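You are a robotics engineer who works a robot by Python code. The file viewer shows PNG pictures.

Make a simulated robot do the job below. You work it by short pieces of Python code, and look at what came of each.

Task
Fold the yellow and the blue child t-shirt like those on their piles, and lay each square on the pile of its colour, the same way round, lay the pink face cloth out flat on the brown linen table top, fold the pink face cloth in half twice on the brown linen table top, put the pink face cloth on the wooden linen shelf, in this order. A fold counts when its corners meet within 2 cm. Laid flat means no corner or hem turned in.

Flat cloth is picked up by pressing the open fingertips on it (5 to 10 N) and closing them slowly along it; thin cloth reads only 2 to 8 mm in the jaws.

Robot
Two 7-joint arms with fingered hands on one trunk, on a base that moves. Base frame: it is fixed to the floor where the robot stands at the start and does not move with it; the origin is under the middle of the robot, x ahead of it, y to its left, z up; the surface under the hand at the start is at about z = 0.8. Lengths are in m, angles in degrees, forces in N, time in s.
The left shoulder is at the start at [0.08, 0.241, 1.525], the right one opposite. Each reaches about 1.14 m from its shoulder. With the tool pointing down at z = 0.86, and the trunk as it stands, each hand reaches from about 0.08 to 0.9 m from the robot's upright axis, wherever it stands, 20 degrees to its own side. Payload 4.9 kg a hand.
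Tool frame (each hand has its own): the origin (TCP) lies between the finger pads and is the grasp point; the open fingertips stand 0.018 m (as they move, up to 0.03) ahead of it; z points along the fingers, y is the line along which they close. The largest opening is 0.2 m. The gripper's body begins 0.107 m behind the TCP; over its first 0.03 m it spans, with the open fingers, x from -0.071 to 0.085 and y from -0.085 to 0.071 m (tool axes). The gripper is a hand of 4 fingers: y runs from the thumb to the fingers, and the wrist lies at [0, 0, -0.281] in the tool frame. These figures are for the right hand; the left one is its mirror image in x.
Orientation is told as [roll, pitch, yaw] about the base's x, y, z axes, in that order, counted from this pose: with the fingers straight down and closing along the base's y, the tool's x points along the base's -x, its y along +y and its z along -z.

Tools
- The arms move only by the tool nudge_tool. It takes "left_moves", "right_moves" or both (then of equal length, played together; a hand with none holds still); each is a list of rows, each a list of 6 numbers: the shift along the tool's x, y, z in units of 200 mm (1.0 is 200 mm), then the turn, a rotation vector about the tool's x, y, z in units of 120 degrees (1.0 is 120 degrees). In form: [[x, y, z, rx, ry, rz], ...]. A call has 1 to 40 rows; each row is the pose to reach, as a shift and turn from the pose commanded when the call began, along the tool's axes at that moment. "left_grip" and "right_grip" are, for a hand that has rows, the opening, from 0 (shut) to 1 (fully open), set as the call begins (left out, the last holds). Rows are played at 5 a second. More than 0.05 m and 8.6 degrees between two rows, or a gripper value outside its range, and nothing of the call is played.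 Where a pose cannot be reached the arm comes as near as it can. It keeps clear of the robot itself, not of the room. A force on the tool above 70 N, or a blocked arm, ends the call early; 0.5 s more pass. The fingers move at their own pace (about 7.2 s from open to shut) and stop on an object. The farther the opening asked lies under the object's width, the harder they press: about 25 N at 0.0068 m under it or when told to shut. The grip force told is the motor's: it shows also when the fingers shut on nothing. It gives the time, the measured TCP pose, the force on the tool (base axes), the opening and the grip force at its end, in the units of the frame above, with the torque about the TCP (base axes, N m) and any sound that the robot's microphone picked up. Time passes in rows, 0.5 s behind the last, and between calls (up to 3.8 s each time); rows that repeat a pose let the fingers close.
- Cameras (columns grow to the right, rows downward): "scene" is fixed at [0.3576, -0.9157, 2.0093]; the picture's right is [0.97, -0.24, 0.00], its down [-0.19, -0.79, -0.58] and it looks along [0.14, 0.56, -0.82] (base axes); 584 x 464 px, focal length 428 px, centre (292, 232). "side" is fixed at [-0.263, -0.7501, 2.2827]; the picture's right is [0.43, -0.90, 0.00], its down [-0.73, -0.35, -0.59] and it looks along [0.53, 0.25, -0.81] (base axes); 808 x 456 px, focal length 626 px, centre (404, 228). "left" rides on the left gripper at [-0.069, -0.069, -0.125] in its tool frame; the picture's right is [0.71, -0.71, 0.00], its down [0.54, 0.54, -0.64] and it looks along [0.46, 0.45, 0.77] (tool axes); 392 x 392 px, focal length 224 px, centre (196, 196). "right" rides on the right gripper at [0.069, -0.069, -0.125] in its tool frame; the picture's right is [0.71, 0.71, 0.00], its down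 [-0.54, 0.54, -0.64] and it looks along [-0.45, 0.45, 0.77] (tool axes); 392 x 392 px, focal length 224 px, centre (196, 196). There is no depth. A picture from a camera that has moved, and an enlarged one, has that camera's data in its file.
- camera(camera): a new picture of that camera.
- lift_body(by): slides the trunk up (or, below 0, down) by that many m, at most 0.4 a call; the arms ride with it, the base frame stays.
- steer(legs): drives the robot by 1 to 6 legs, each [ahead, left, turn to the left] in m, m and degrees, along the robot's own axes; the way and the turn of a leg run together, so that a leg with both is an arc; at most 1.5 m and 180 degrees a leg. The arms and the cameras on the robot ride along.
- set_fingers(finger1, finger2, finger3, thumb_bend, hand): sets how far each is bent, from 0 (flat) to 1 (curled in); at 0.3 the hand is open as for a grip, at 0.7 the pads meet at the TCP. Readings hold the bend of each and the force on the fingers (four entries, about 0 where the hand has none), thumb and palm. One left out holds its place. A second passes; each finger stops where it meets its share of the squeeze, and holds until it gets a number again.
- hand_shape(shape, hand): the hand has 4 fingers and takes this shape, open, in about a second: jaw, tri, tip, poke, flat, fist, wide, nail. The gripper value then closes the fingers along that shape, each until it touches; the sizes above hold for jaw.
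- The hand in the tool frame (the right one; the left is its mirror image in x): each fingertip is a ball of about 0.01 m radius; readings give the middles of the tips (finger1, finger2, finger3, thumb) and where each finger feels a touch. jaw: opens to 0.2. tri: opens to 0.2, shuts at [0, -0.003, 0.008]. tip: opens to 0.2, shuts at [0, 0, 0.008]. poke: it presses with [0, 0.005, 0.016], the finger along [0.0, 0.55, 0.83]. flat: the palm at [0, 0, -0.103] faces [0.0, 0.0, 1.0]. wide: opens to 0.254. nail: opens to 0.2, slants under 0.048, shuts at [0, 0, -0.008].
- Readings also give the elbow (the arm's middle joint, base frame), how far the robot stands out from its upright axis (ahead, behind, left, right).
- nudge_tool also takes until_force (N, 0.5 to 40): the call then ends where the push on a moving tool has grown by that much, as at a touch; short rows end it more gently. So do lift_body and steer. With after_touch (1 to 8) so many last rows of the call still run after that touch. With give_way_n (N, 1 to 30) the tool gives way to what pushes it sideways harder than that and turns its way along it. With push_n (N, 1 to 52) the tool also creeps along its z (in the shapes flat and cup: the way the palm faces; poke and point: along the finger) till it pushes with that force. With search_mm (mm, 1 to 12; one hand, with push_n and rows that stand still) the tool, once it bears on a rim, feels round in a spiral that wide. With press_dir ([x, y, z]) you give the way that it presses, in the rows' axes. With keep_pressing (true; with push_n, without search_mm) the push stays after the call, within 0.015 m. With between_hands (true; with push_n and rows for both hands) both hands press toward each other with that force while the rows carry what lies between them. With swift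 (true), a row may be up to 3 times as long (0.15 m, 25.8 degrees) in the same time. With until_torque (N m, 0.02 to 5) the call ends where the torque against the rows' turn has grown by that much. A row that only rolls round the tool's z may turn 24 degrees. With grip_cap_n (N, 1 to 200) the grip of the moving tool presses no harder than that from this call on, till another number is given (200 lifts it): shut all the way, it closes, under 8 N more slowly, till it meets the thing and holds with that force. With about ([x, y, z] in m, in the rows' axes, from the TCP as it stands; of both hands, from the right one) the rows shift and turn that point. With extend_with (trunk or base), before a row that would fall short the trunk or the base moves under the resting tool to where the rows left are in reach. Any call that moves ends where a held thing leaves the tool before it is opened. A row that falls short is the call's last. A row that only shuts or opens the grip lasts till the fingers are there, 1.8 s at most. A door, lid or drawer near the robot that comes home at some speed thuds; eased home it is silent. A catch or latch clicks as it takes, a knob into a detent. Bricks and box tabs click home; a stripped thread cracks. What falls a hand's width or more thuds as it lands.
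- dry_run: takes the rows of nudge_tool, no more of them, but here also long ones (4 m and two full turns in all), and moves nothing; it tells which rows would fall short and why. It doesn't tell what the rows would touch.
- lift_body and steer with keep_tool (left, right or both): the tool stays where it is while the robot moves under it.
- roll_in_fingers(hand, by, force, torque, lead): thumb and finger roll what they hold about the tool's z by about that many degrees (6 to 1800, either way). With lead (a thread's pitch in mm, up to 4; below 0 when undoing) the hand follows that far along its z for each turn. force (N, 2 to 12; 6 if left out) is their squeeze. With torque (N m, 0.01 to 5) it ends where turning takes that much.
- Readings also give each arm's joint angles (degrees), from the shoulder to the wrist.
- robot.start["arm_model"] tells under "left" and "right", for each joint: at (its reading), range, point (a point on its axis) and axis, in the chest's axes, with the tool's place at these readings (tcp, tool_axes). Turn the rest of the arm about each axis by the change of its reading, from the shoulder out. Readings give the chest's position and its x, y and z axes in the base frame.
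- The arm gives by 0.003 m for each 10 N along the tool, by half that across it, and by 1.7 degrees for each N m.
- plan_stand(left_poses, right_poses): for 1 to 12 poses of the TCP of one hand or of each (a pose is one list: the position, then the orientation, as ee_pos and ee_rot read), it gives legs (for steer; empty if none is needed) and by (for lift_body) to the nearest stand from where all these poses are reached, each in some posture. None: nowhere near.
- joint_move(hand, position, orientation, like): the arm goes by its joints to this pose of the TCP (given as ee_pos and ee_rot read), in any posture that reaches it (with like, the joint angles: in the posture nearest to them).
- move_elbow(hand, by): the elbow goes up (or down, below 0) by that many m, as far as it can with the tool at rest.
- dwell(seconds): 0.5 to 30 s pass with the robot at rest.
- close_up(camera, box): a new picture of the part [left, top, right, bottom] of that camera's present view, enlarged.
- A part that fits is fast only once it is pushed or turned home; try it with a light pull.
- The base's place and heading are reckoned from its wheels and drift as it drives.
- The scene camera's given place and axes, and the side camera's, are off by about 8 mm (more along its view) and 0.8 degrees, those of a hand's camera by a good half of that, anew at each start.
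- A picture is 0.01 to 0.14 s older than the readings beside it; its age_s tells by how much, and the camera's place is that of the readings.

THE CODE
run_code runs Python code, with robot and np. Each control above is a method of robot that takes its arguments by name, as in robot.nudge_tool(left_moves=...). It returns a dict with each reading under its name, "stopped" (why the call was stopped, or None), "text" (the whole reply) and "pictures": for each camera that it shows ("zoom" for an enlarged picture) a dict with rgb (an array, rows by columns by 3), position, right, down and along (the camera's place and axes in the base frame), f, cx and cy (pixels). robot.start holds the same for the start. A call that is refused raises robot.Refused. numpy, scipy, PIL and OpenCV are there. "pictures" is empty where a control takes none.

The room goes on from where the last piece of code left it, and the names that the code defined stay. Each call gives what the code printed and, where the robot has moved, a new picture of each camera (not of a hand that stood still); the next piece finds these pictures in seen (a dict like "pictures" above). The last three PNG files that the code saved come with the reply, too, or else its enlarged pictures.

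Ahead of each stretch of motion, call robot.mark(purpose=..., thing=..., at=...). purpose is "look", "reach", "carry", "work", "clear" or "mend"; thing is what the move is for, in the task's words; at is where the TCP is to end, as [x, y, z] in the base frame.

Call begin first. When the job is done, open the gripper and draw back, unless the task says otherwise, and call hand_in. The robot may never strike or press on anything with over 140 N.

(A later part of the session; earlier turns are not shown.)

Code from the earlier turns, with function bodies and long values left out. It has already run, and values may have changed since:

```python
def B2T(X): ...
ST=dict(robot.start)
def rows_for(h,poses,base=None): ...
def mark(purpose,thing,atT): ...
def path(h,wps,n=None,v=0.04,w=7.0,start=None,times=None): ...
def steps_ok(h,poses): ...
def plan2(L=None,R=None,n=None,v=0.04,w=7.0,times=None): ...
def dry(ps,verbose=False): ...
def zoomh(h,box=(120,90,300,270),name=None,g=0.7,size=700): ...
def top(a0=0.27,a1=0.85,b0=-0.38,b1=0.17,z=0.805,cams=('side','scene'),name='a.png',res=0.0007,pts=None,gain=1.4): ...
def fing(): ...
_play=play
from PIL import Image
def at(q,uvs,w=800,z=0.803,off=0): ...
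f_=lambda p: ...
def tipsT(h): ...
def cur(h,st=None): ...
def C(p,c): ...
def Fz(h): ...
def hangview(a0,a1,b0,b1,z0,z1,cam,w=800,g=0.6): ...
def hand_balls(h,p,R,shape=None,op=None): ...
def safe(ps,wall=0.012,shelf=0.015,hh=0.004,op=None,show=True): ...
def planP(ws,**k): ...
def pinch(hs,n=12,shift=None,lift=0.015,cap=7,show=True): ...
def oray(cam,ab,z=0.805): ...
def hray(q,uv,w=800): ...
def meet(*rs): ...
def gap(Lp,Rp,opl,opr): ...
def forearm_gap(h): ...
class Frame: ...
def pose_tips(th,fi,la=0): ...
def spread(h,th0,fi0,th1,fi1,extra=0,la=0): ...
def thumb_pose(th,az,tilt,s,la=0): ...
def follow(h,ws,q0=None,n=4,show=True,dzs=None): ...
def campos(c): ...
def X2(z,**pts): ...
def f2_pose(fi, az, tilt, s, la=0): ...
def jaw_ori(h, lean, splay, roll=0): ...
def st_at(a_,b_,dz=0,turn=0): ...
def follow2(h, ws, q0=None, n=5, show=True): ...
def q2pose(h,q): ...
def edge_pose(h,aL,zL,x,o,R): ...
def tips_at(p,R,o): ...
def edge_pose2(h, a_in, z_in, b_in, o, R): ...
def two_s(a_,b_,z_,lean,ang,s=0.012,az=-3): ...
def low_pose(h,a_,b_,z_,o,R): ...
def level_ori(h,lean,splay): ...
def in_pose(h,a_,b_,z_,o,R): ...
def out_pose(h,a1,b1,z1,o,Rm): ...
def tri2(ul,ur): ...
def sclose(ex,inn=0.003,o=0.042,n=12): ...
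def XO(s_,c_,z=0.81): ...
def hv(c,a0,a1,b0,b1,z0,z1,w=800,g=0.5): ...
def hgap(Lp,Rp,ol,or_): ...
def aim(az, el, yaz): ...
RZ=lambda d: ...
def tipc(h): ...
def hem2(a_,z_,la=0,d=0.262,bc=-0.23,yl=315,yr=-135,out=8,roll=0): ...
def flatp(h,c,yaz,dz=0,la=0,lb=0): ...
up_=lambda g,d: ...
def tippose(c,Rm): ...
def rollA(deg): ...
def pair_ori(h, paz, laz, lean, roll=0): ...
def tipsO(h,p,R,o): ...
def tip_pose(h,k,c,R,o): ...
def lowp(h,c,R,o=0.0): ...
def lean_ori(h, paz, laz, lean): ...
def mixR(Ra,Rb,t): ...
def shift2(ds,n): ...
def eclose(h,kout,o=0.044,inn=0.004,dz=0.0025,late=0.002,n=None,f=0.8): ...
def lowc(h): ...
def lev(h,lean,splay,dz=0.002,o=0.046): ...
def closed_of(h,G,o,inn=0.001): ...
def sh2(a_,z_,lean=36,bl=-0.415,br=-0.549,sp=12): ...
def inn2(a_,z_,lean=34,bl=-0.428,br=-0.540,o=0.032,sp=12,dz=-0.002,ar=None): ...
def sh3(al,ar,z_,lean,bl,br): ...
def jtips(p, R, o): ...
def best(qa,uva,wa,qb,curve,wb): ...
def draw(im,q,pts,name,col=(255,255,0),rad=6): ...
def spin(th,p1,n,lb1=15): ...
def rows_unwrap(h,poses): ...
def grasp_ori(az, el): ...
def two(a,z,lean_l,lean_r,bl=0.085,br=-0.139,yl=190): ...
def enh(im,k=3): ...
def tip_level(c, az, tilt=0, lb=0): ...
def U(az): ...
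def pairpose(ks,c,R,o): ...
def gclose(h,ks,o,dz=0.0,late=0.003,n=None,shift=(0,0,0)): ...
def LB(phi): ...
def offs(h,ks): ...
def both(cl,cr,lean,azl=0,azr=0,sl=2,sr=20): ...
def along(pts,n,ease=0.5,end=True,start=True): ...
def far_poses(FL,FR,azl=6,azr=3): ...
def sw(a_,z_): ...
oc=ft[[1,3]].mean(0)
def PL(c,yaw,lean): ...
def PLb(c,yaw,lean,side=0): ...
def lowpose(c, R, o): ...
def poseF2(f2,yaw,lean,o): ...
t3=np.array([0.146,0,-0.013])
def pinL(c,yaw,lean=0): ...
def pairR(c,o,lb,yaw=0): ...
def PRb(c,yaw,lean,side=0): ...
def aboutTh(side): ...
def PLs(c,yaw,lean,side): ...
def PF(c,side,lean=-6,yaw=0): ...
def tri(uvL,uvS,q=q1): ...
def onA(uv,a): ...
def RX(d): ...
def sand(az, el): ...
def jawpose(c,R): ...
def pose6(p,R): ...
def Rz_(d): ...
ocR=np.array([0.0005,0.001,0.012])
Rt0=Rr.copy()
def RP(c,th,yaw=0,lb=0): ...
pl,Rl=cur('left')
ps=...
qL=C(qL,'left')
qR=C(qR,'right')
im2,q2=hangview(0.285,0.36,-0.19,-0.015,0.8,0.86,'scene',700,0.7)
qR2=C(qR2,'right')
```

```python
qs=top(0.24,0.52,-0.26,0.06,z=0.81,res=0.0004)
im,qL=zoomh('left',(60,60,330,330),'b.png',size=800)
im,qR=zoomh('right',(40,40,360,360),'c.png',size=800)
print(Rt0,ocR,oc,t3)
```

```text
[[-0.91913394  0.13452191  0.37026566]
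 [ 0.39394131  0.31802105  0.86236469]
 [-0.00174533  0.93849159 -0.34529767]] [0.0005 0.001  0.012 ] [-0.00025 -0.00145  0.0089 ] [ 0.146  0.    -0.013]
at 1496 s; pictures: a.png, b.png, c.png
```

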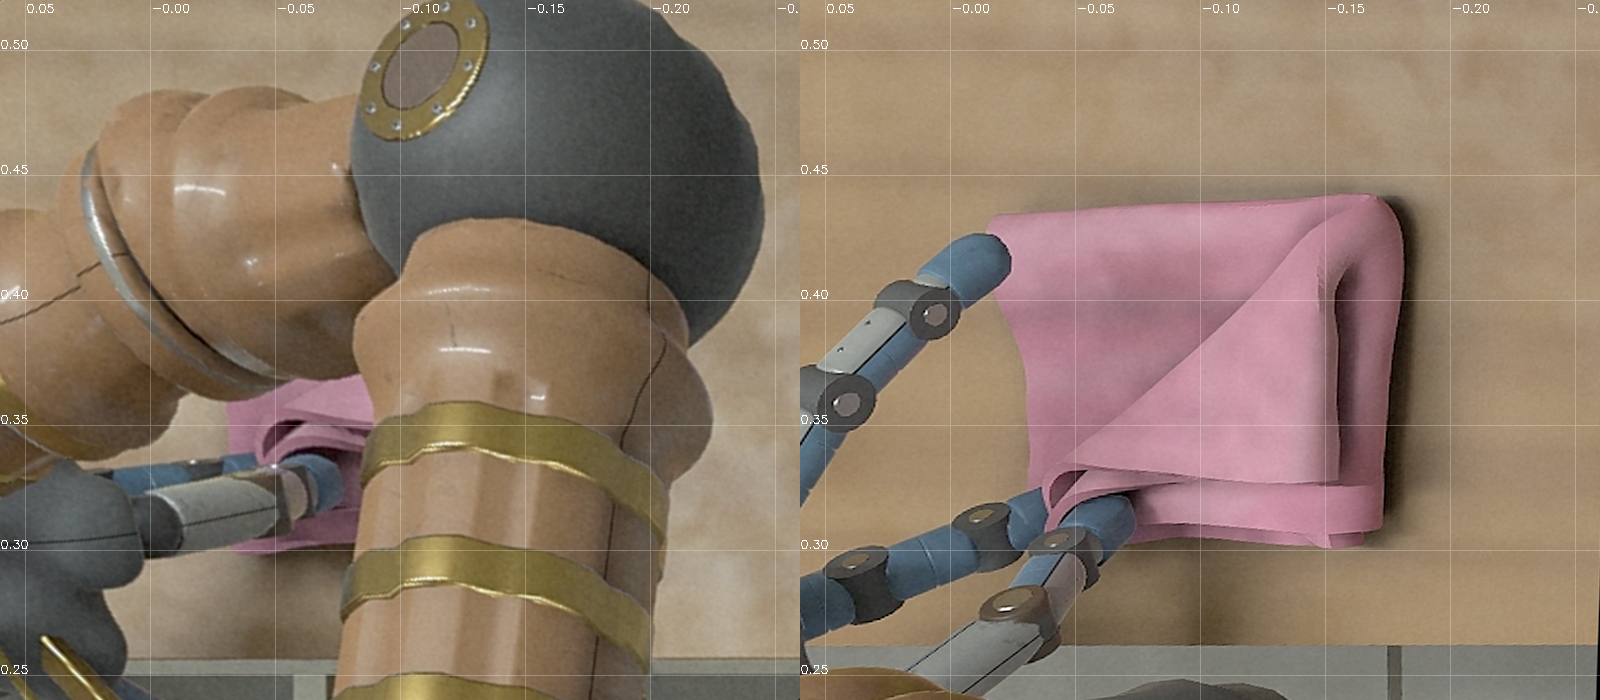

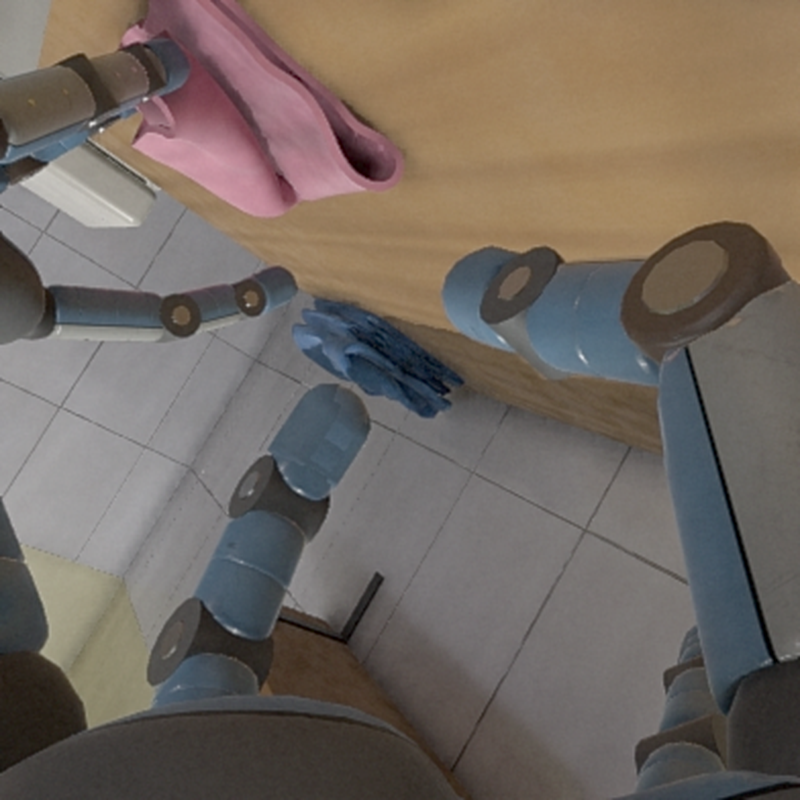

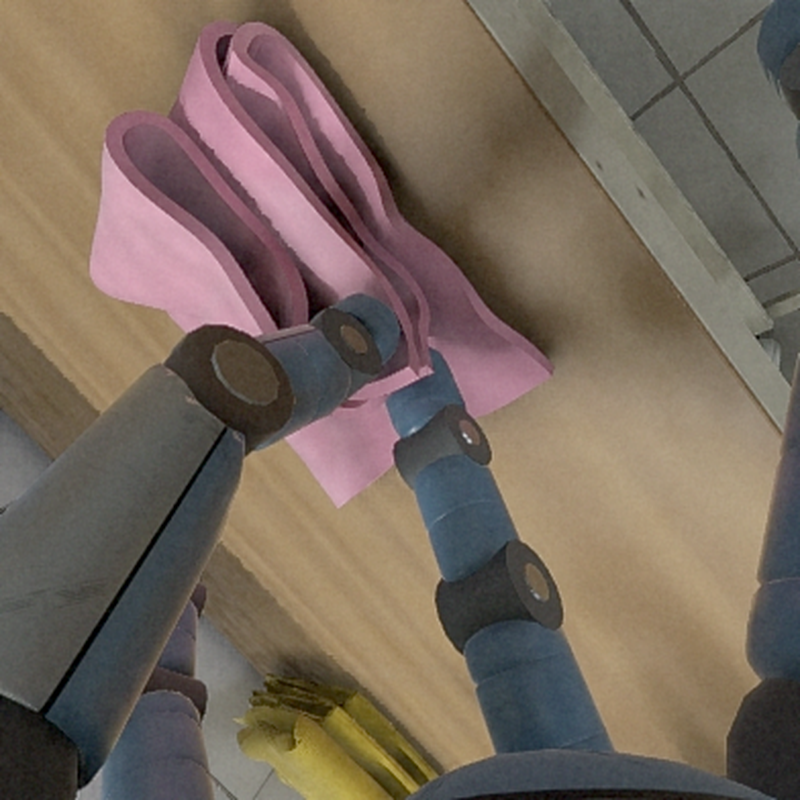

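```python
for c,th in(((0.318,-0.051,0.827),92),((0.318,-0.051,0.827),98)):
    p,R=RP(c,th); print(p.round(4)); P,r=hand_balls('right',p,R); print(np.c_[P,P[:,2]-r].round(3)[:20])
print(ST['right_fingertips'],ST['right_gripper_width'],ST['left_fingertips'])
for yaw in(-90,-60,-42,-20,0):
    p,R=pinL((0.315,-0.06,0.8225),yaw,4); print(yaw,p.round(3),(p-R[:,2]*0.281).round(3))
print(ST['right_elbow'] if 'right_elbow' in ST else [k for k in ST if 'elb' in k])
print([k for k in ST])
```

```text
[ 0.3139 -0.0474  0.8377]
[[ 0.318 -0.041  0.827  0.817]
 [ 0.315 -0.006  0.834  0.821]
 [ 0.306  0.031  0.853  0.839]
 [ 0.291  0.042  0.888  0.875]
 [ 0.272  0.061  0.931  0.907]
 [ 0.315 -0.06   0.834  0.824]
 [ 0.304 -0.08   0.862  0.849]
 [ 0.288 -0.092  0.899  0.885]
 [ 0.274 -0.073  0.932  0.919]
 [ 0.256 -0.054  0.974  0.95 ]
 [ 0.177 -0.047  0.785  0.775]
 [ 0.177 -0.04   0.805  0.792]
 [ 0.18  -0.033  0.826  0.812]
 [ 0.197 -0.017  0.874  0.861]
 [ 0.207  0.002  0.928  0.904]
 [ 0.446 -0.043  0.9    0.89 ]
 [ 0.432 -0.036  0.914  0.901]
 [ 0.414 -0.029  0.926  0.912]
 [ 0.368 -0.014  0.946  0.933]
 [ 0.321  0.004  0.977  0.953]]
[ 0.3139 -0.0463  0.8373]
[[ 0.318 -0.041  0.826  0.816]
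 [ 0.315 -0.005  0.829  0.816]
 [ 0.306  0.033  0.844  0.83 ]
 [ 0.291  0.048  0.878  0.865]
 [ 0.272  0.071  0.918  0.894]
 [ 0.315 -0.059  0.835  0.825]
 [ 0.304 -0.076  0.865  0.852]
 [ 0.288 -0.084  0.903  0.889]
 [ 0.274 -0.062  0.933  0.92 ]
 [ 0.256 -0.039  0.974  0.95 ]
 [ 0.177 -0.052  0.785  0.775]
 [ 0.177 -0.042  0.804  0.791]
 [ 0.18  -0.033  0.824  0.81 ]
 [ 0.197 -0.012  0.87   0.857]
 [ 0.207  0.013  0.922  0.898]
 [ 0.446 -0.035  0.899  0.889]
 [ 0.432 -0.026  0.912  0.899]
 [ 0.414 -0.018  0.923  0.909]
 [ 0.368 -0.002  0.942  0.929]
 [ 0.321  0.02   0.97   0.946]]
[[0.1154, 0.0005, 0.0057], [-0.0011, 0.0091, 0.013], [-0.115, -0.0001, 0.006], [0.0, -0.012, 0.0105]] 0.0 [[-0.1457, -0.0002, -0.0126], [0.0, 0.0272, 0.008], [0.146, 0.0, -0.013], [0.0003, -0.0275, 0.0083]]
-90 [0.315 0.087 0.82 ] [0.315 0.067 1.1  ]
-60 [0.242 0.067 0.82 ] [0.252 0.05  1.1  ]
-42 [0.206 0.038 0.82 ] [0.221 0.025 1.1  ]
-20 [ 0.177 -0.01   0.82 ] [ 0.196 -0.017  1.1  ]
0 [ 0.168 -0.06   0.82 ] [ 0.188 -0.06   1.1  ]
[0.202, -0.409, 1.228]
['stopped', 'text', 't', 'left_ee_pos', 'left_ee_rot', 'left_wrist_force', 'left_moment', 'left_gripper_width', 'left_finger_force', 'left_shape', 'left_bend', 'left_finger forces', 'left_fingertips', 'left_joint angles', 'left_elbow', 'right_ee_pos', 'right_ee_rot', 'right_wrist_force', 'right_moment', 'right_gripper_width', 'right_finger_force', 'right_shape', 'right_bend', 'right_finger forces', 'right_fingertips', 'right_joint angles', 'right_elbow', 'trunk travel left (down, up)', 'robot x, y, heading', 'stands out', 'chest position', 'chest axes', 'pictures', 'arm_model', "right joints allow a turn about the tool's z of", "left joints allow a turn about the tool's z of", 'left_mean force', 'right_mean force', 'stopped in row 6 (left hand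)', 'stopped in row 7 (left hand)', 'right_touch', 'stopped in row 5 (right hand)', 'stopped in row 2 (right hand)', 'stopped in row 1 (right hand)', 'left hand out of reach, approached as far as the arm can', 'stops so far', 'stopped in leg 1', 'left_touch', 'stopped in row 3 (left hand)', 'stopped in row 12 (left hand)', 'stopped in row 7 (right hand)']
at 1496 s; pictures: none, as the robot has not moved
```

```python
tg=RP((0.318,-0.052,0.828),96)
ps=safe(plan2(R=[tg],n=6))
mark('work','pink face cloth',tg[0]); _play(ps)
qs=top(0.24,0.52,-0.26,0.06,z=0.815,res=0.0004,cams=('scene',))
im,qL=zoomh('left',(80,40,230,190),'b.png',size=800)
im,qR=zoomh('right',(60,40,300,280),'c.png',size=800)
```

```text
right 6 rows; wall gap 0.417 shelf gap 0.342 zmin 0.776
hand-hand gap 0.047
t 1497.4 stopped None {}
  left [0.395  0.1514 0.9202] z [ 0.11 -0.78 -0.61] y [-0.   -0.61  0.79] F [-1.   2.5 -3.8] w 0.0358 gf 0.0 q [ 79  54 -95 102 101 -68 -72] el [-0.04  0.48  1.1 ]
  right [ 0.3147 -0.0478  0.8389] z [ 0.38 -0.43 -0.82] y [ 0.14  0.9  -0.41] F [-1.2 -2.8 -0.5] w 0.0 gf 7.7 q [   3   74 -114  103   54 -103   21] el [ 0.28 -0.33  1.22]
at 1498 s; pictures: scene, right, side, a.png, b.png, c.png
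```

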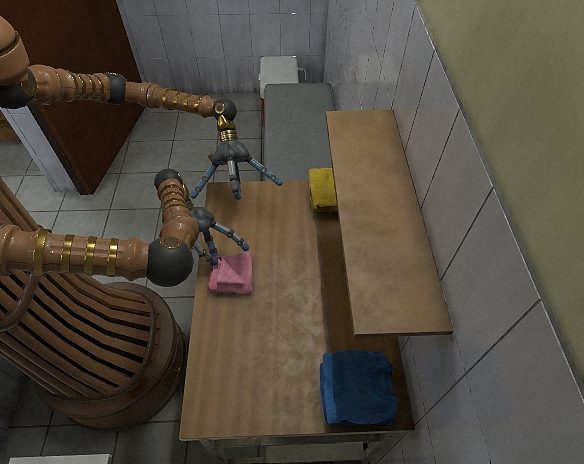

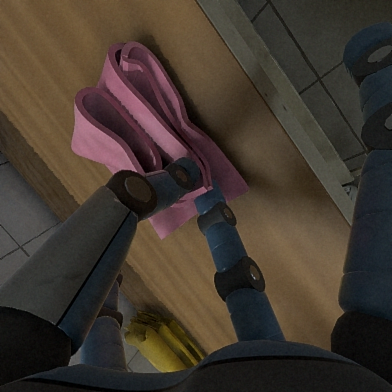

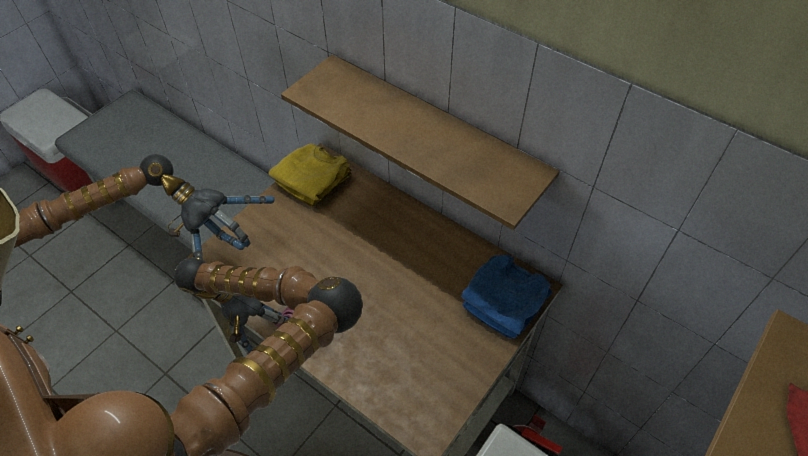

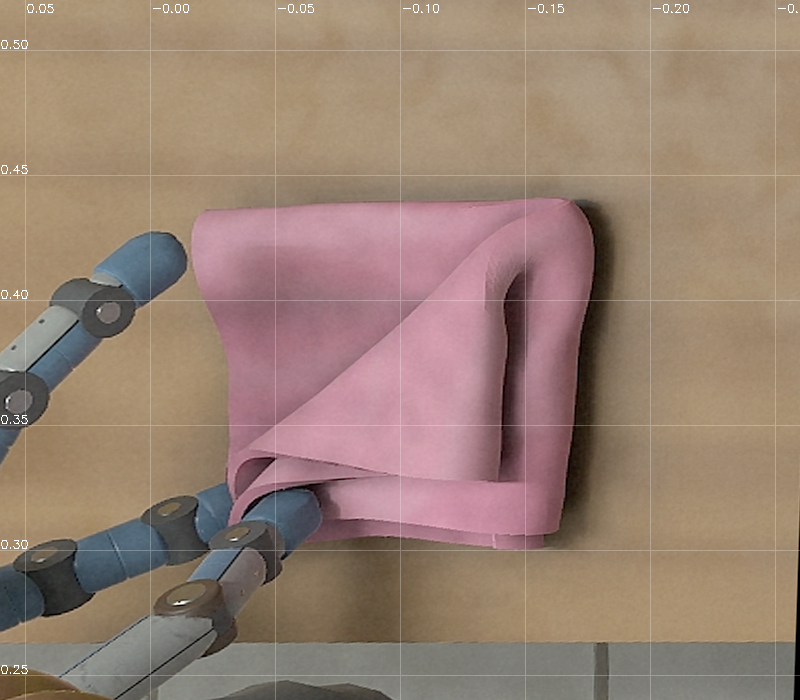

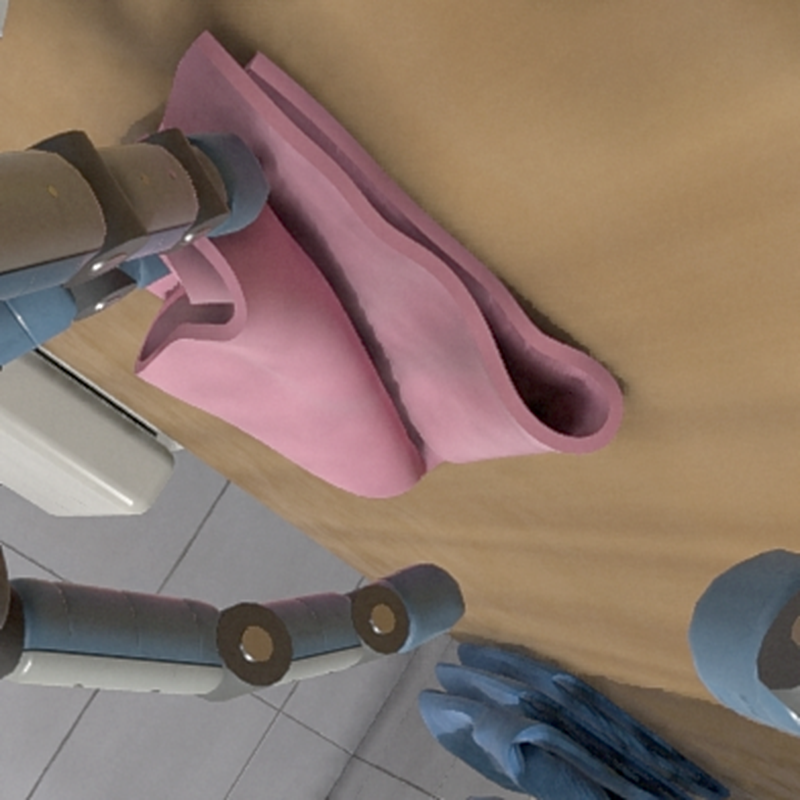

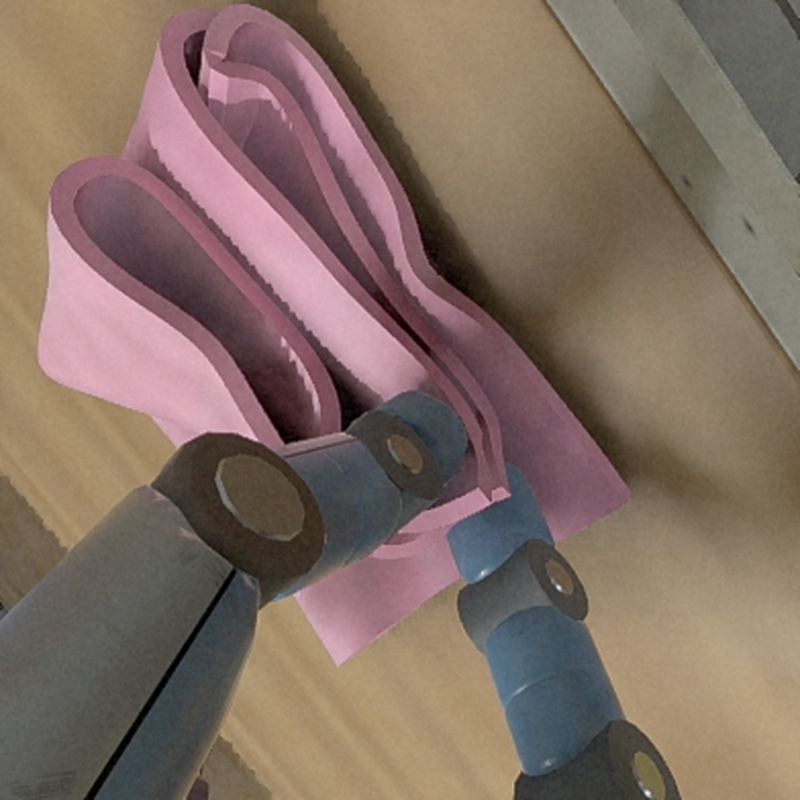

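```python
q=C(qR,'right')
def onpl(q,uvs,w,ax,val):
    out=[]
    for uv in uvs:
        o,d=hray(q,uv,w); out.append(o+d*(val-o[ax])/d[ax])
    return np.array(out).round(4)
print('cam',B2T(q['position']))
print('ear edge outer',onpl(q,[(275,445),(215,345),(120,275),(55,215),(60,175),(105,157),(180,195),(260,280),(330,370),(340,420)],800,0,0.335))
print('hem upper',onpl(q,[(210,8),(170,25),(160,70),(200,160),(300,275),(400,350),(465,410),(490,495)],800,0,0.314))
print('hem lower',onpl(q,[(245,5),(320,70),(400,200),(440,275),(500,320),(628,490)],800,0,0.301))
print(at(q,[(628,493),(338,663)],800,0.808),at(q,[(338,663)],800,0.82))
```

```text
cam [ 0.19702925 -0.06239104  0.93947857]
ear edge outer [[ 0.335  -0.0828  0.8515]
 [ 0.335  -0.1075  0.8476]
 [ 0.335  -0.1287  0.8552]
 [ 0.335  -0.1446  0.8584]
 [ 0.335  -0.1524  0.8516]
 [ 0.335  -0.1539  0.8398]
 [ 0.335  -0.1411  0.83  ]
 [ 0.335  -0.1165  0.8268]
 [ 0.335  -0.0907  0.8267]
 [ 0.335  -0.0797  0.8335]]
hem upper [[ 0.314  -0.1671  0.808 ]
 [ 0.314  -0.1643  0.821 ]
 [ 0.314  -0.1548  0.831 ]
 [ 0.314  -0.1347  0.8372]
 [ 0.314  -0.106   0.8348]
 [ 0.314  -0.0826  0.8251]
 [ 0.314  -0.064   0.8204]
 [ 0.314  -0.0462  0.83  ]]
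hem lower [[ 0.301  -0.1553  0.8136]
 [ 0.301  -0.1387  0.8067]
 [ 0.301  -0.107   0.8111]
 [ 0.301  -0.0893  0.8153]
 [ 0.301  -0.0747  0.8082]
 [ 0.301  -0.0277  0.8077]]
[[ 0.3013 -0.0271  0.808 ]
 [ 0.4659 -0.0172  0.808 ]] [[ 0.4414 -0.0213  0.82  ]]
at 1498 s; pictures: none, as the robot has not moved
```

```python
def tgap(h,poses,op=None):
    out=[]
    for p,R in poses:
        P,r=hand_balls(h,p,R,op=op)
        dz=P[:,2]-0.8; da=0.26-P[:,0]
        d=np.where((da>0)&(dz>0),np.hypot(da,dz),np.maximum(da,dz))-r
        out.append(d.min())
    return np.array(out).round(3)
def DR(az,el,roll=0):
    # right tip pinch, thumb below, wrist toward az at elevation el (el>90: over the top)
    a_=np.radians(az);e=np.radians(el)
    u=np.array([np.cos(a_),np.sin(a_),0]); z=-(u*np.cos(e)+np.array([0,0,np.sin(e)])); y=-u*np.sin(e)+np.array([0,0,np.cos(e)])
    return np.c_[np.cross(y,z),y,z]@Rz_(roll)
def thumbpose(c,R,o): return (np.array(c,float)-R@np.array([0,-(o/2+0.01),0.008]),R)
p,R=cur('right')
rel=[(p,R),(p+[0,0.002,0.001],R),(p+[0,0.008,0.002],R),(p+[0,0.015,0.003],R),(p+[0,0.022,0.006],R),(p+[-0.002,0.027,0.014],R)]
Rh=DR(180,52)
hov=thumbpose((0.295,-0.135,0.875),Rh,0.04)
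mid=(np.array([0.305,-0.04,0.905]),mixR(R,Rh,0.3))
go=path('right',[mid,hov],start=rel[-1],v=0.035,w=7.5)
ps={'right':rel+go}; print(steps_ok('right',ps['right'])); safe(ps,op=0.04); print(tgap('right',ps['right'],0.04)); print(dry(ps))
# the whole flip afterwards
g=thumbpose((0.35,-0.135,0.843),Rh,0.0)
fl=path('right',[g,(np.array([0.375,-0.10,0.91]),DR(-135,85)),(np.array([0.415,-0.05,0.85]),DR(-100,115))],start=hov,w=8)
print(len(ps['right']+fl)); r=robot.dry_run(right_moves=rows_for('right',(ps['right']+fl)[::2])); print(r['text'][:600])
```

```text
(np.float64(0.01317286468235468), np.float64(7.702182729906903))
right 22 rows; wall gap 0.417 shelf gap 0.316 zmin 0.776
hand-hand gap 0.026
[0.01  0.011 0.012 0.013 0.016 0.024 0.034 0.047 0.061 0.075 0.074 0.068 0.061 0.056 0.053 0.054 0.059 0.067 0.07  0.067 0.065 0.063]
True
39
every row is in reach
right fingertips at the last pose, as now bent (base frame): [[0.281, -0.111, 0.845], [0.39, -0.15, 0.834], [0.494, -0.197, 0.844], [0.383, -0.166, 0.845]]
at 1498 s; pictures: scene, side
```

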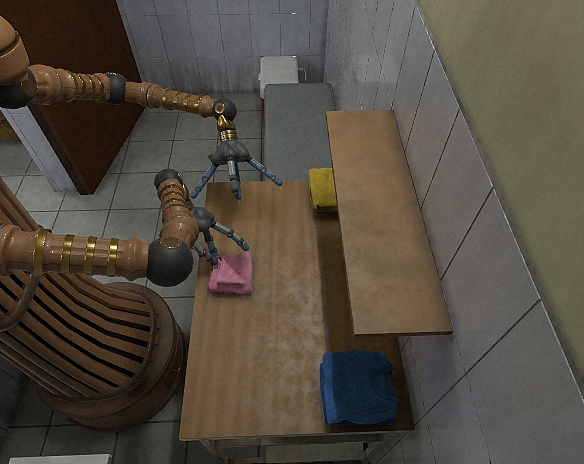

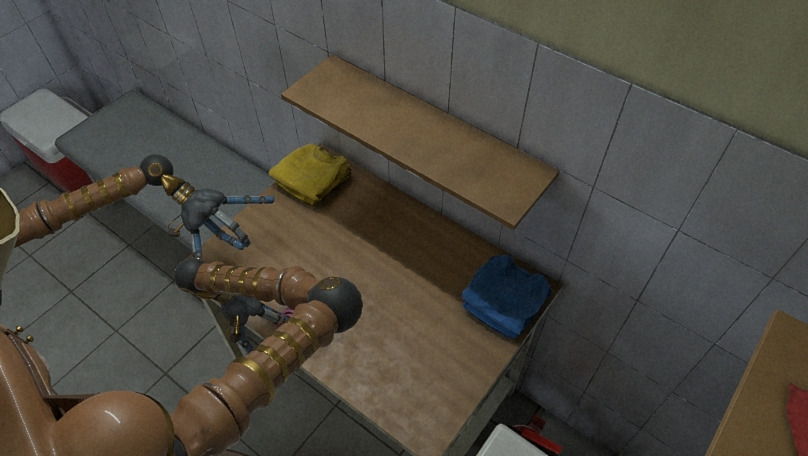

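```python
mark('clear','pink face cloth',rel[-1][0]); _play({'right':rel},rg_=0.2)
qs=top(0.24,0.52,-0.26,0.06,z=0.815,res=0.0004,cams=('scene',))
im,qL=zoomh('left',(80,40,230,190),'b.png',size=800)
im,qR=zoomh('right',(60,40,300,280),'c.png',size=800)
```

```text
t 1499.8 stopped None {}
  left [0.3948 0.1514 0.92  ] z [ 0.11 -0.78 -0.61] y [-0.   -0.61  0.79] F [-0.5  2.4 -3.3] w 0.0358 gf 0.0 q [ 79  55 -95 102 101 -68 -72] el [-0.04  0.49  1.1 ]
  right [ 0.313  -0.0212  0.8532] z [ 0.38 -0.43 -0.82] y [ 0.13  0.9  -0.41] F [-1.4 -2.5 -2.4] w 0.0397 gf 0.1 q [  -2   77 -115  101   59 -102   23] el [ 0.28 -0.29  1.25]
at 1500 s; pictures: scene, right, side, a.png, b.png, c.png
```

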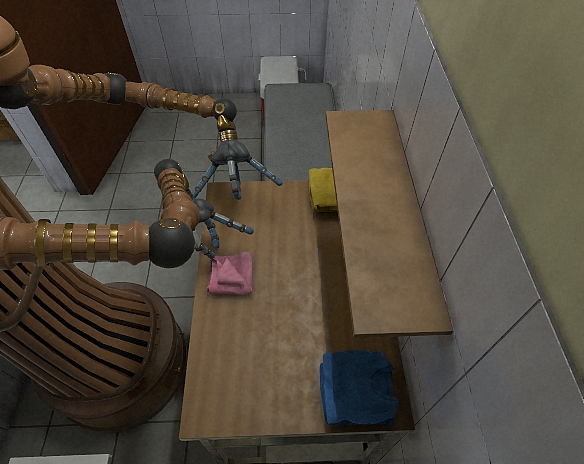

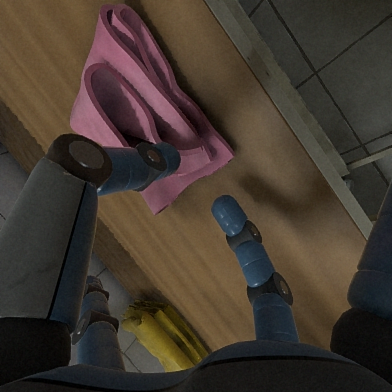

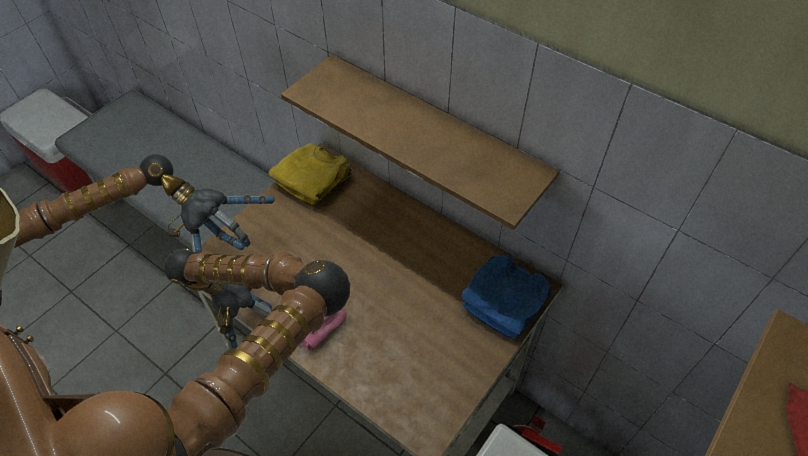

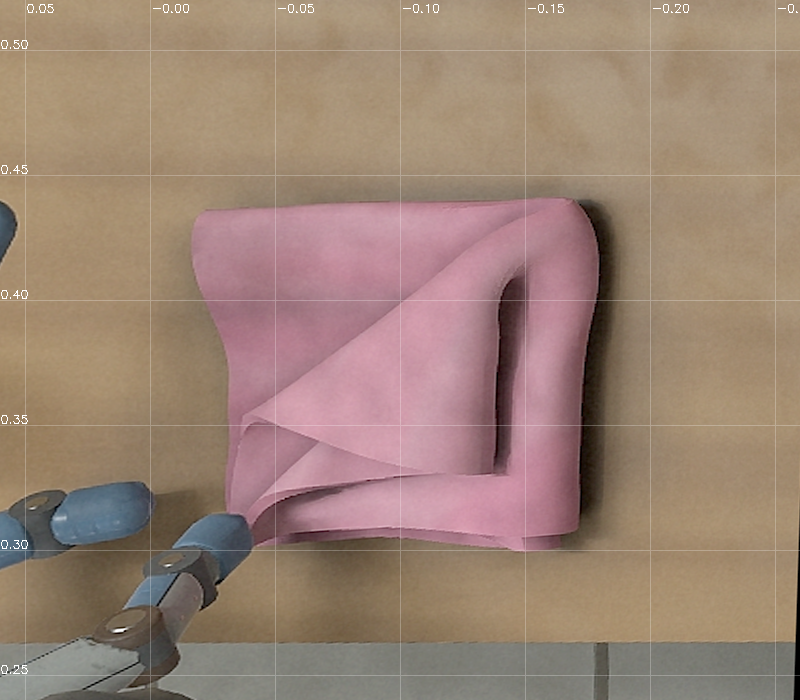

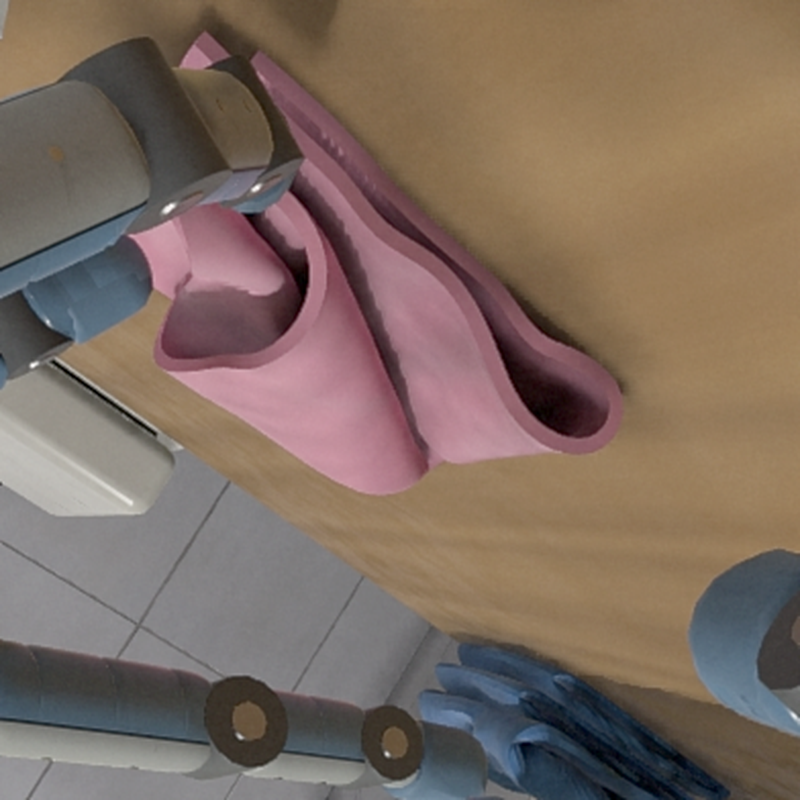

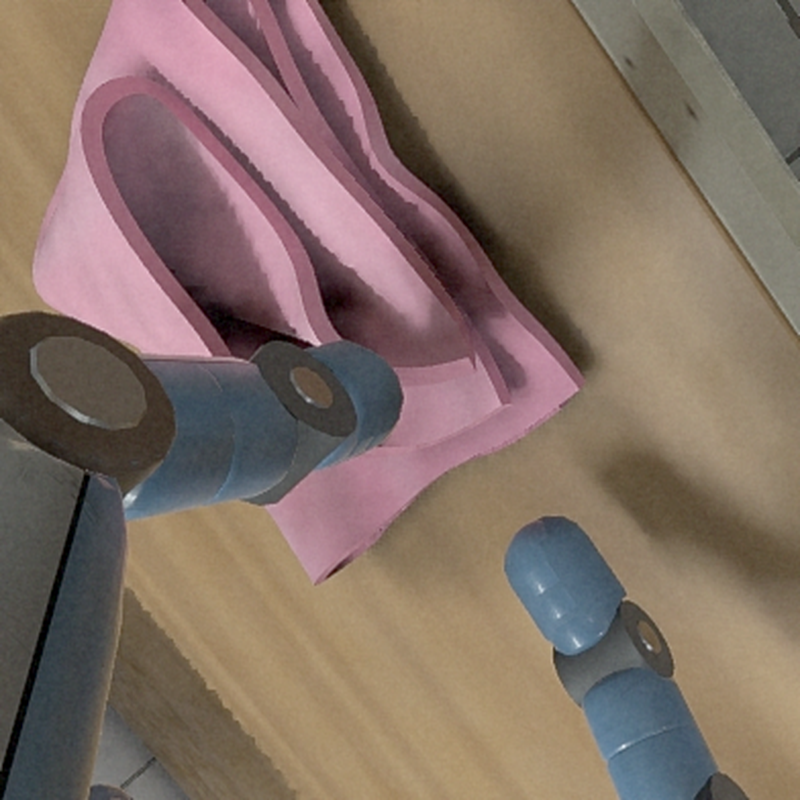

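```python
p,R=cur('right')
mid=(np.array([0.305,-0.04,0.905]),mixR(R,Rh,0.3))
ps=safe(plan2(R=[mid,hov],v=0.035,w=7.5)); print(tgap('right',ps['right']).min())
mark('reach','pink face cloth',hov[0]); _play(ps)
qs=top(0.24,0.52,-0.26,0.06,z=0.815,res=0.0004)
im,qL=zoomh('left',(80,40,230,190),'b.png',size=800)
im,qR=zoomh('right',(40,40,300,300),'c.png',size=800)
print(tipsT('right'))
```

```text
right 16 rows; wall gap 0.421 shelf gap 0.316 zmin 0.796
hand-hand gap 0.036
0.034
t 1503.5 stopped None {}
  left [0.3948 0.1513 0.9203] z [ 0.11 -0.78 -0.61] y [-0.   -0.61  0.79] F [-0.9  2.2 -2.3] w 0.0358 gf 0.1 q [ 79  54 -95 101 101 -68 -73] el [-0.04  0.48  1.1 ]
  right [ 0.3126 -0.1346  0.9   ] z [ 0.61 -0.   -0.79] y [ 0.79 -0.01  0.61] F [-1.  -0.8 -0.3] w 0.0397 gf 0.0 q [  38   66 -118  134   16  -96  101] el [ 0.19 -0.56  1.16]
[[ 0.30531186  0.01116689  0.91034596]
 [ 0.34103254 -0.13482927  0.91213329]
 [ 0.30465241 -0.27893199  0.90936878]
 [ 0.29334829 -0.13415134  0.87539132]]
at 1503 s; pictures: scene, right, side, a.png, b.png, c.png
```

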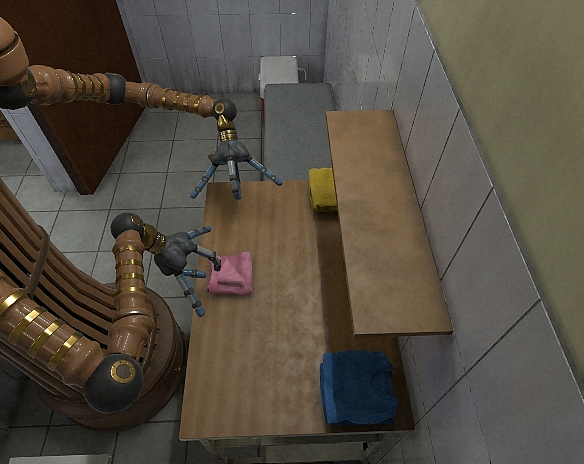

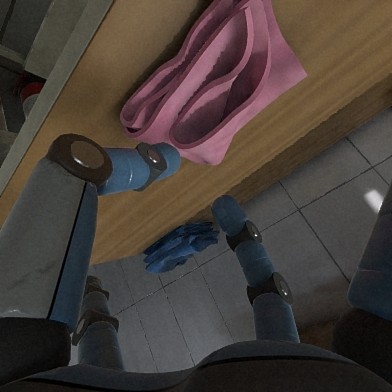

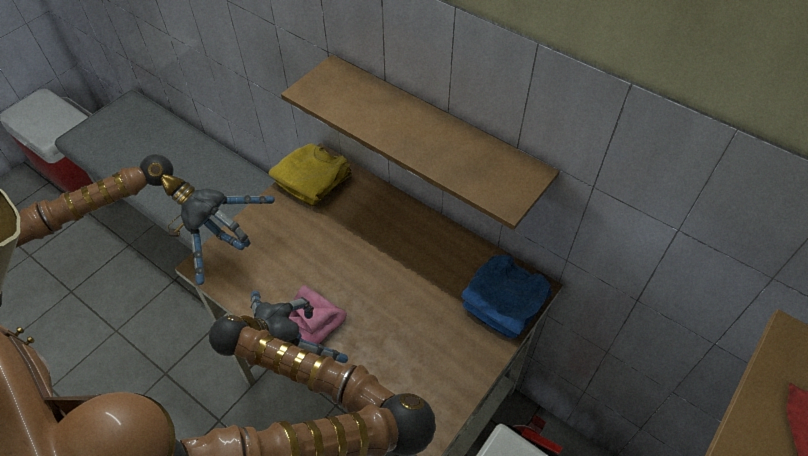

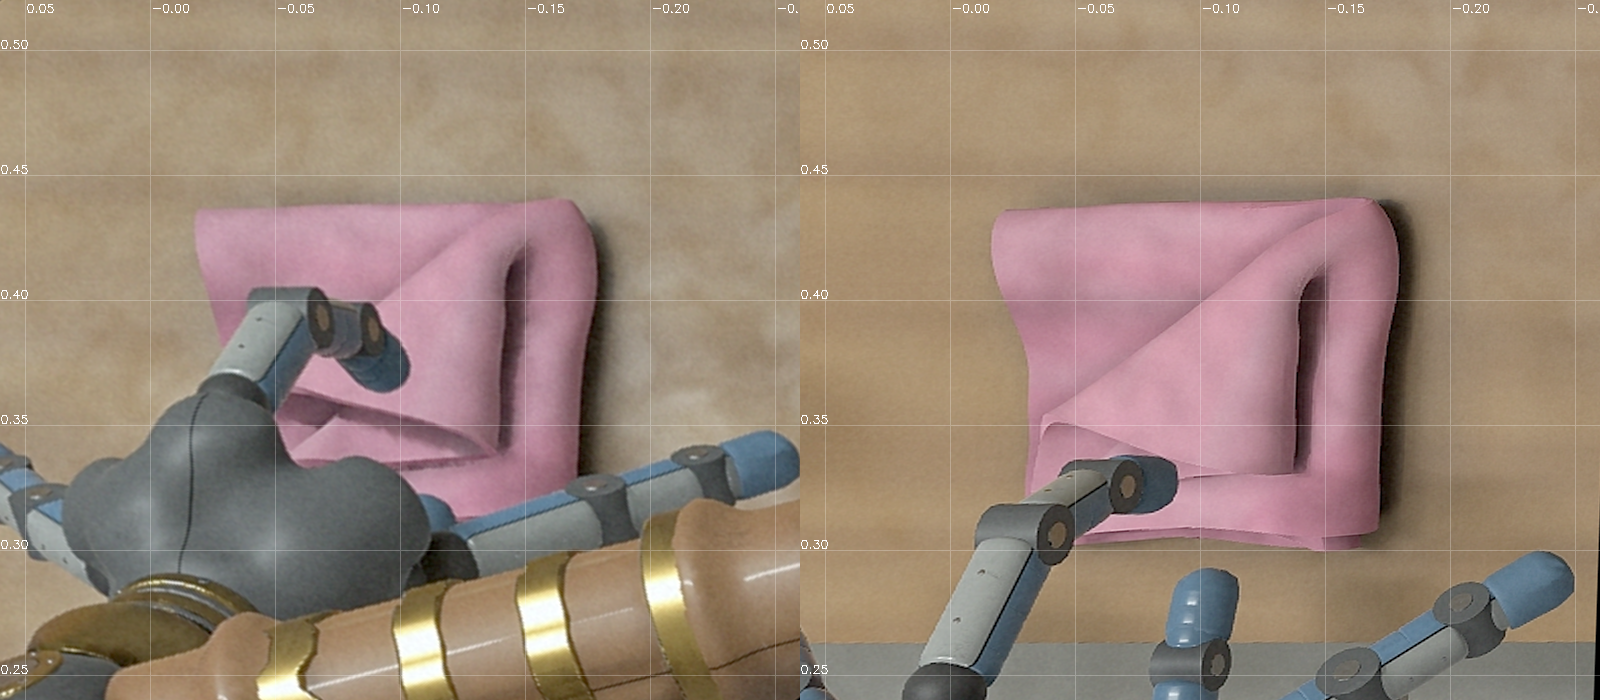

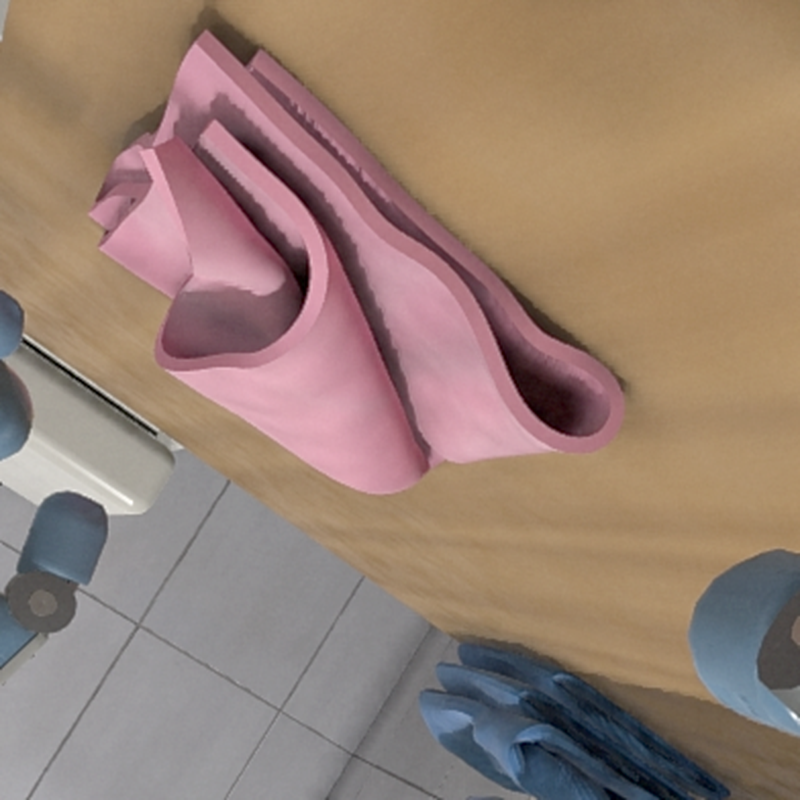

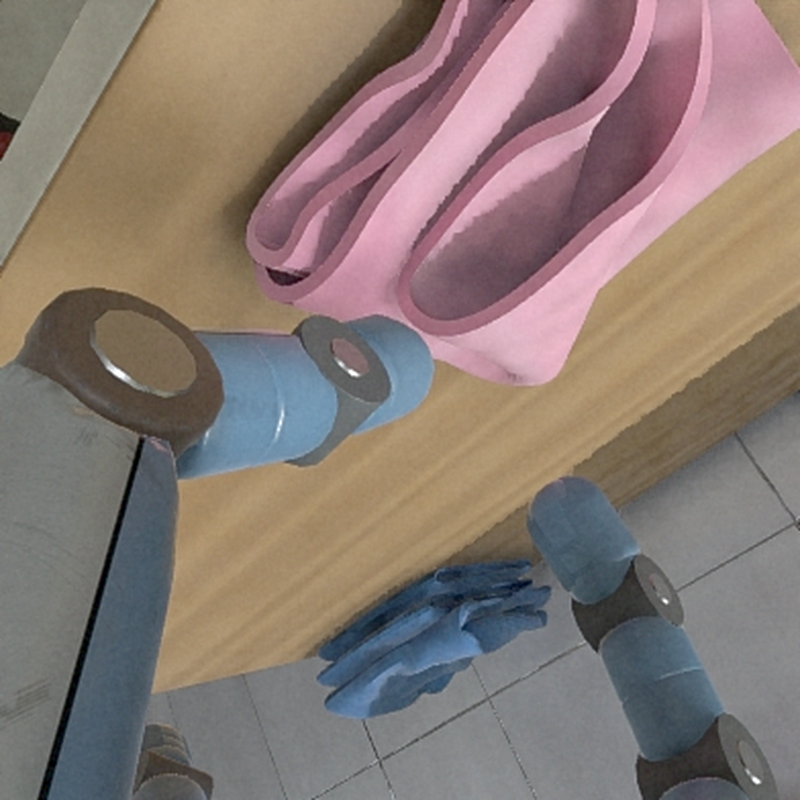

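```python
q=C(qR,'right'); print('cam',B2T(q['position']).round(3))
print('top edge',onpl(q,[(403,290),(420,325),(455,328),(520,290),(590,230),(650,180)],800,0,0.338))
print('low edge',onpl(q,[(415,260),(460,200),(520,140),(590,105)],800,0,0.334))
print('hem upper',onpl(q,[(275,290),(330,265),(380,200),(430,130),(490,50)],800,0,0.313))
qsd=qs['side'];qsc=qs['scene']
def oray(cam,a,b,z):
    o=B2T(qs[cam]['position']); d=np.array([a,b,z])-o; return o,d/np.linalg.norm(d)
print(meet(oray('side',0.339,-0.138,0.815),oray('scene',0.331,-0.137,0.815)))
qq=C(qL,'left')
print('L: TL,BL,TR(inner),BR(outer)')
print(at(qq,[(205,35)],800,0.808),at(qq,[(258,50)],800,0.803))
for z in(0.812,0.816,0.82,0.825): print(z,at(qq,[(212,122),(148,150)],800,z))
```

```text
cam [ 0.184 -0.066  0.953]
top edge [[ 0.338  -0.1435  0.8276]
 [ 0.338  -0.1441  0.8408]
 [ 0.338  -0.1348  0.8498]
 [ 0.338  -0.1132  0.8552]
 [ 0.338  -0.09    0.8562]
 [ 0.338  -0.0724  0.8573]]
low edge [[ 0.334  -0.1336  0.8265]
 [ 0.334  -0.113   0.8235]
 [ 0.334  -0.091   0.8244]
 [ 0.334  -0.0729  0.8327]]
hem upper [[ 0.313  -0.1673  0.8148]
 [ 0.313  -0.1468  0.8244]
 [ 0.313  -0.1244  0.8227]
 [ 0.313  -0.1036  0.8201]
 [ 0.313  -0.0817  0.8181]]
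(array([ 0.3339, -0.1458,  0.8314]), [0.0005, 0.0005])
L: TL,BL,TR(inner),BR(outer)
[[ 0.301  -0.0233  0.808 ]] [[ 0.3112 -0.0208  0.803 ]]
0.812 [[ 0.3117 -0.0516  0.812 ]
 [ 0.3031 -0.1029  0.812 ]]
0.816 [[ 0.3116 -0.0407  0.816 ]
 [ 0.3033 -0.0903  0.816 ]]
0.82 [[ 0.3115 -0.0297  0.82  ]
 [ 0.3034 -0.0777  0.82  ]]
0.825 [[ 0.3113 -0.016   0.825 ]
 [ 0.3036 -0.0619  0.825 ]]
at 1503 s; pictures: none, as the robot has not moved
```

```python
w1=thumbpose((0.312,-0.124,0.846),Rh,0.04); w2=thumbpose((0.344,-0.123,0.839),Rh,0.04)
ps=safe(plan2(R=[w1,w2],n=9)); print(tgap('right',ps['right']).min())
mark('reach','pink face cloth',w2[0]); _play(ps)
im,qR=zoomh('right',(70,60,290,280),'c.png',size=800); print(tipsT('right'))
qs=top(0.24,0.52,-0.26,0.06,z=0.815,res=0.0004)
```

```text
right 9 rows; wall gap 0.462 shelf gap 0.354 zmin 0.827
hand-hand gap 0.110
0.027
t 1505.6 stopped None {}
  left [0.3949 0.1512 0.9202] z [ 0.11 -0.78 -0.61] y [-0.   -0.61  0.79] F [-0.8  2.  -1.9] w 0.0358 gf 0.1 q [ 79  54 -95 101 101 -68 -73] el [-0.04  0.48  1.1 ]
  right [ 0.3636 -0.1234  0.8632] z [ 0.61  0.   -0.79] y [0.79 0.   0.61] F [-3.  -0.4  1.1] w 0.0397 gf 0.0 q [  36   66 -118  124   16  -89   99] el [ 0.2  -0.55  1.16]
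[[ 0.35503183  0.02240322  0.87279661]
 [ 0.3920291  -0.1232644   0.87528368]
 [ 0.35690403 -0.26769151  0.87333689]
 [ 0.34427736 -0.12319507  0.83862325]]
at 1506 s; pictures: scene, right, side, c.png, a.png
```

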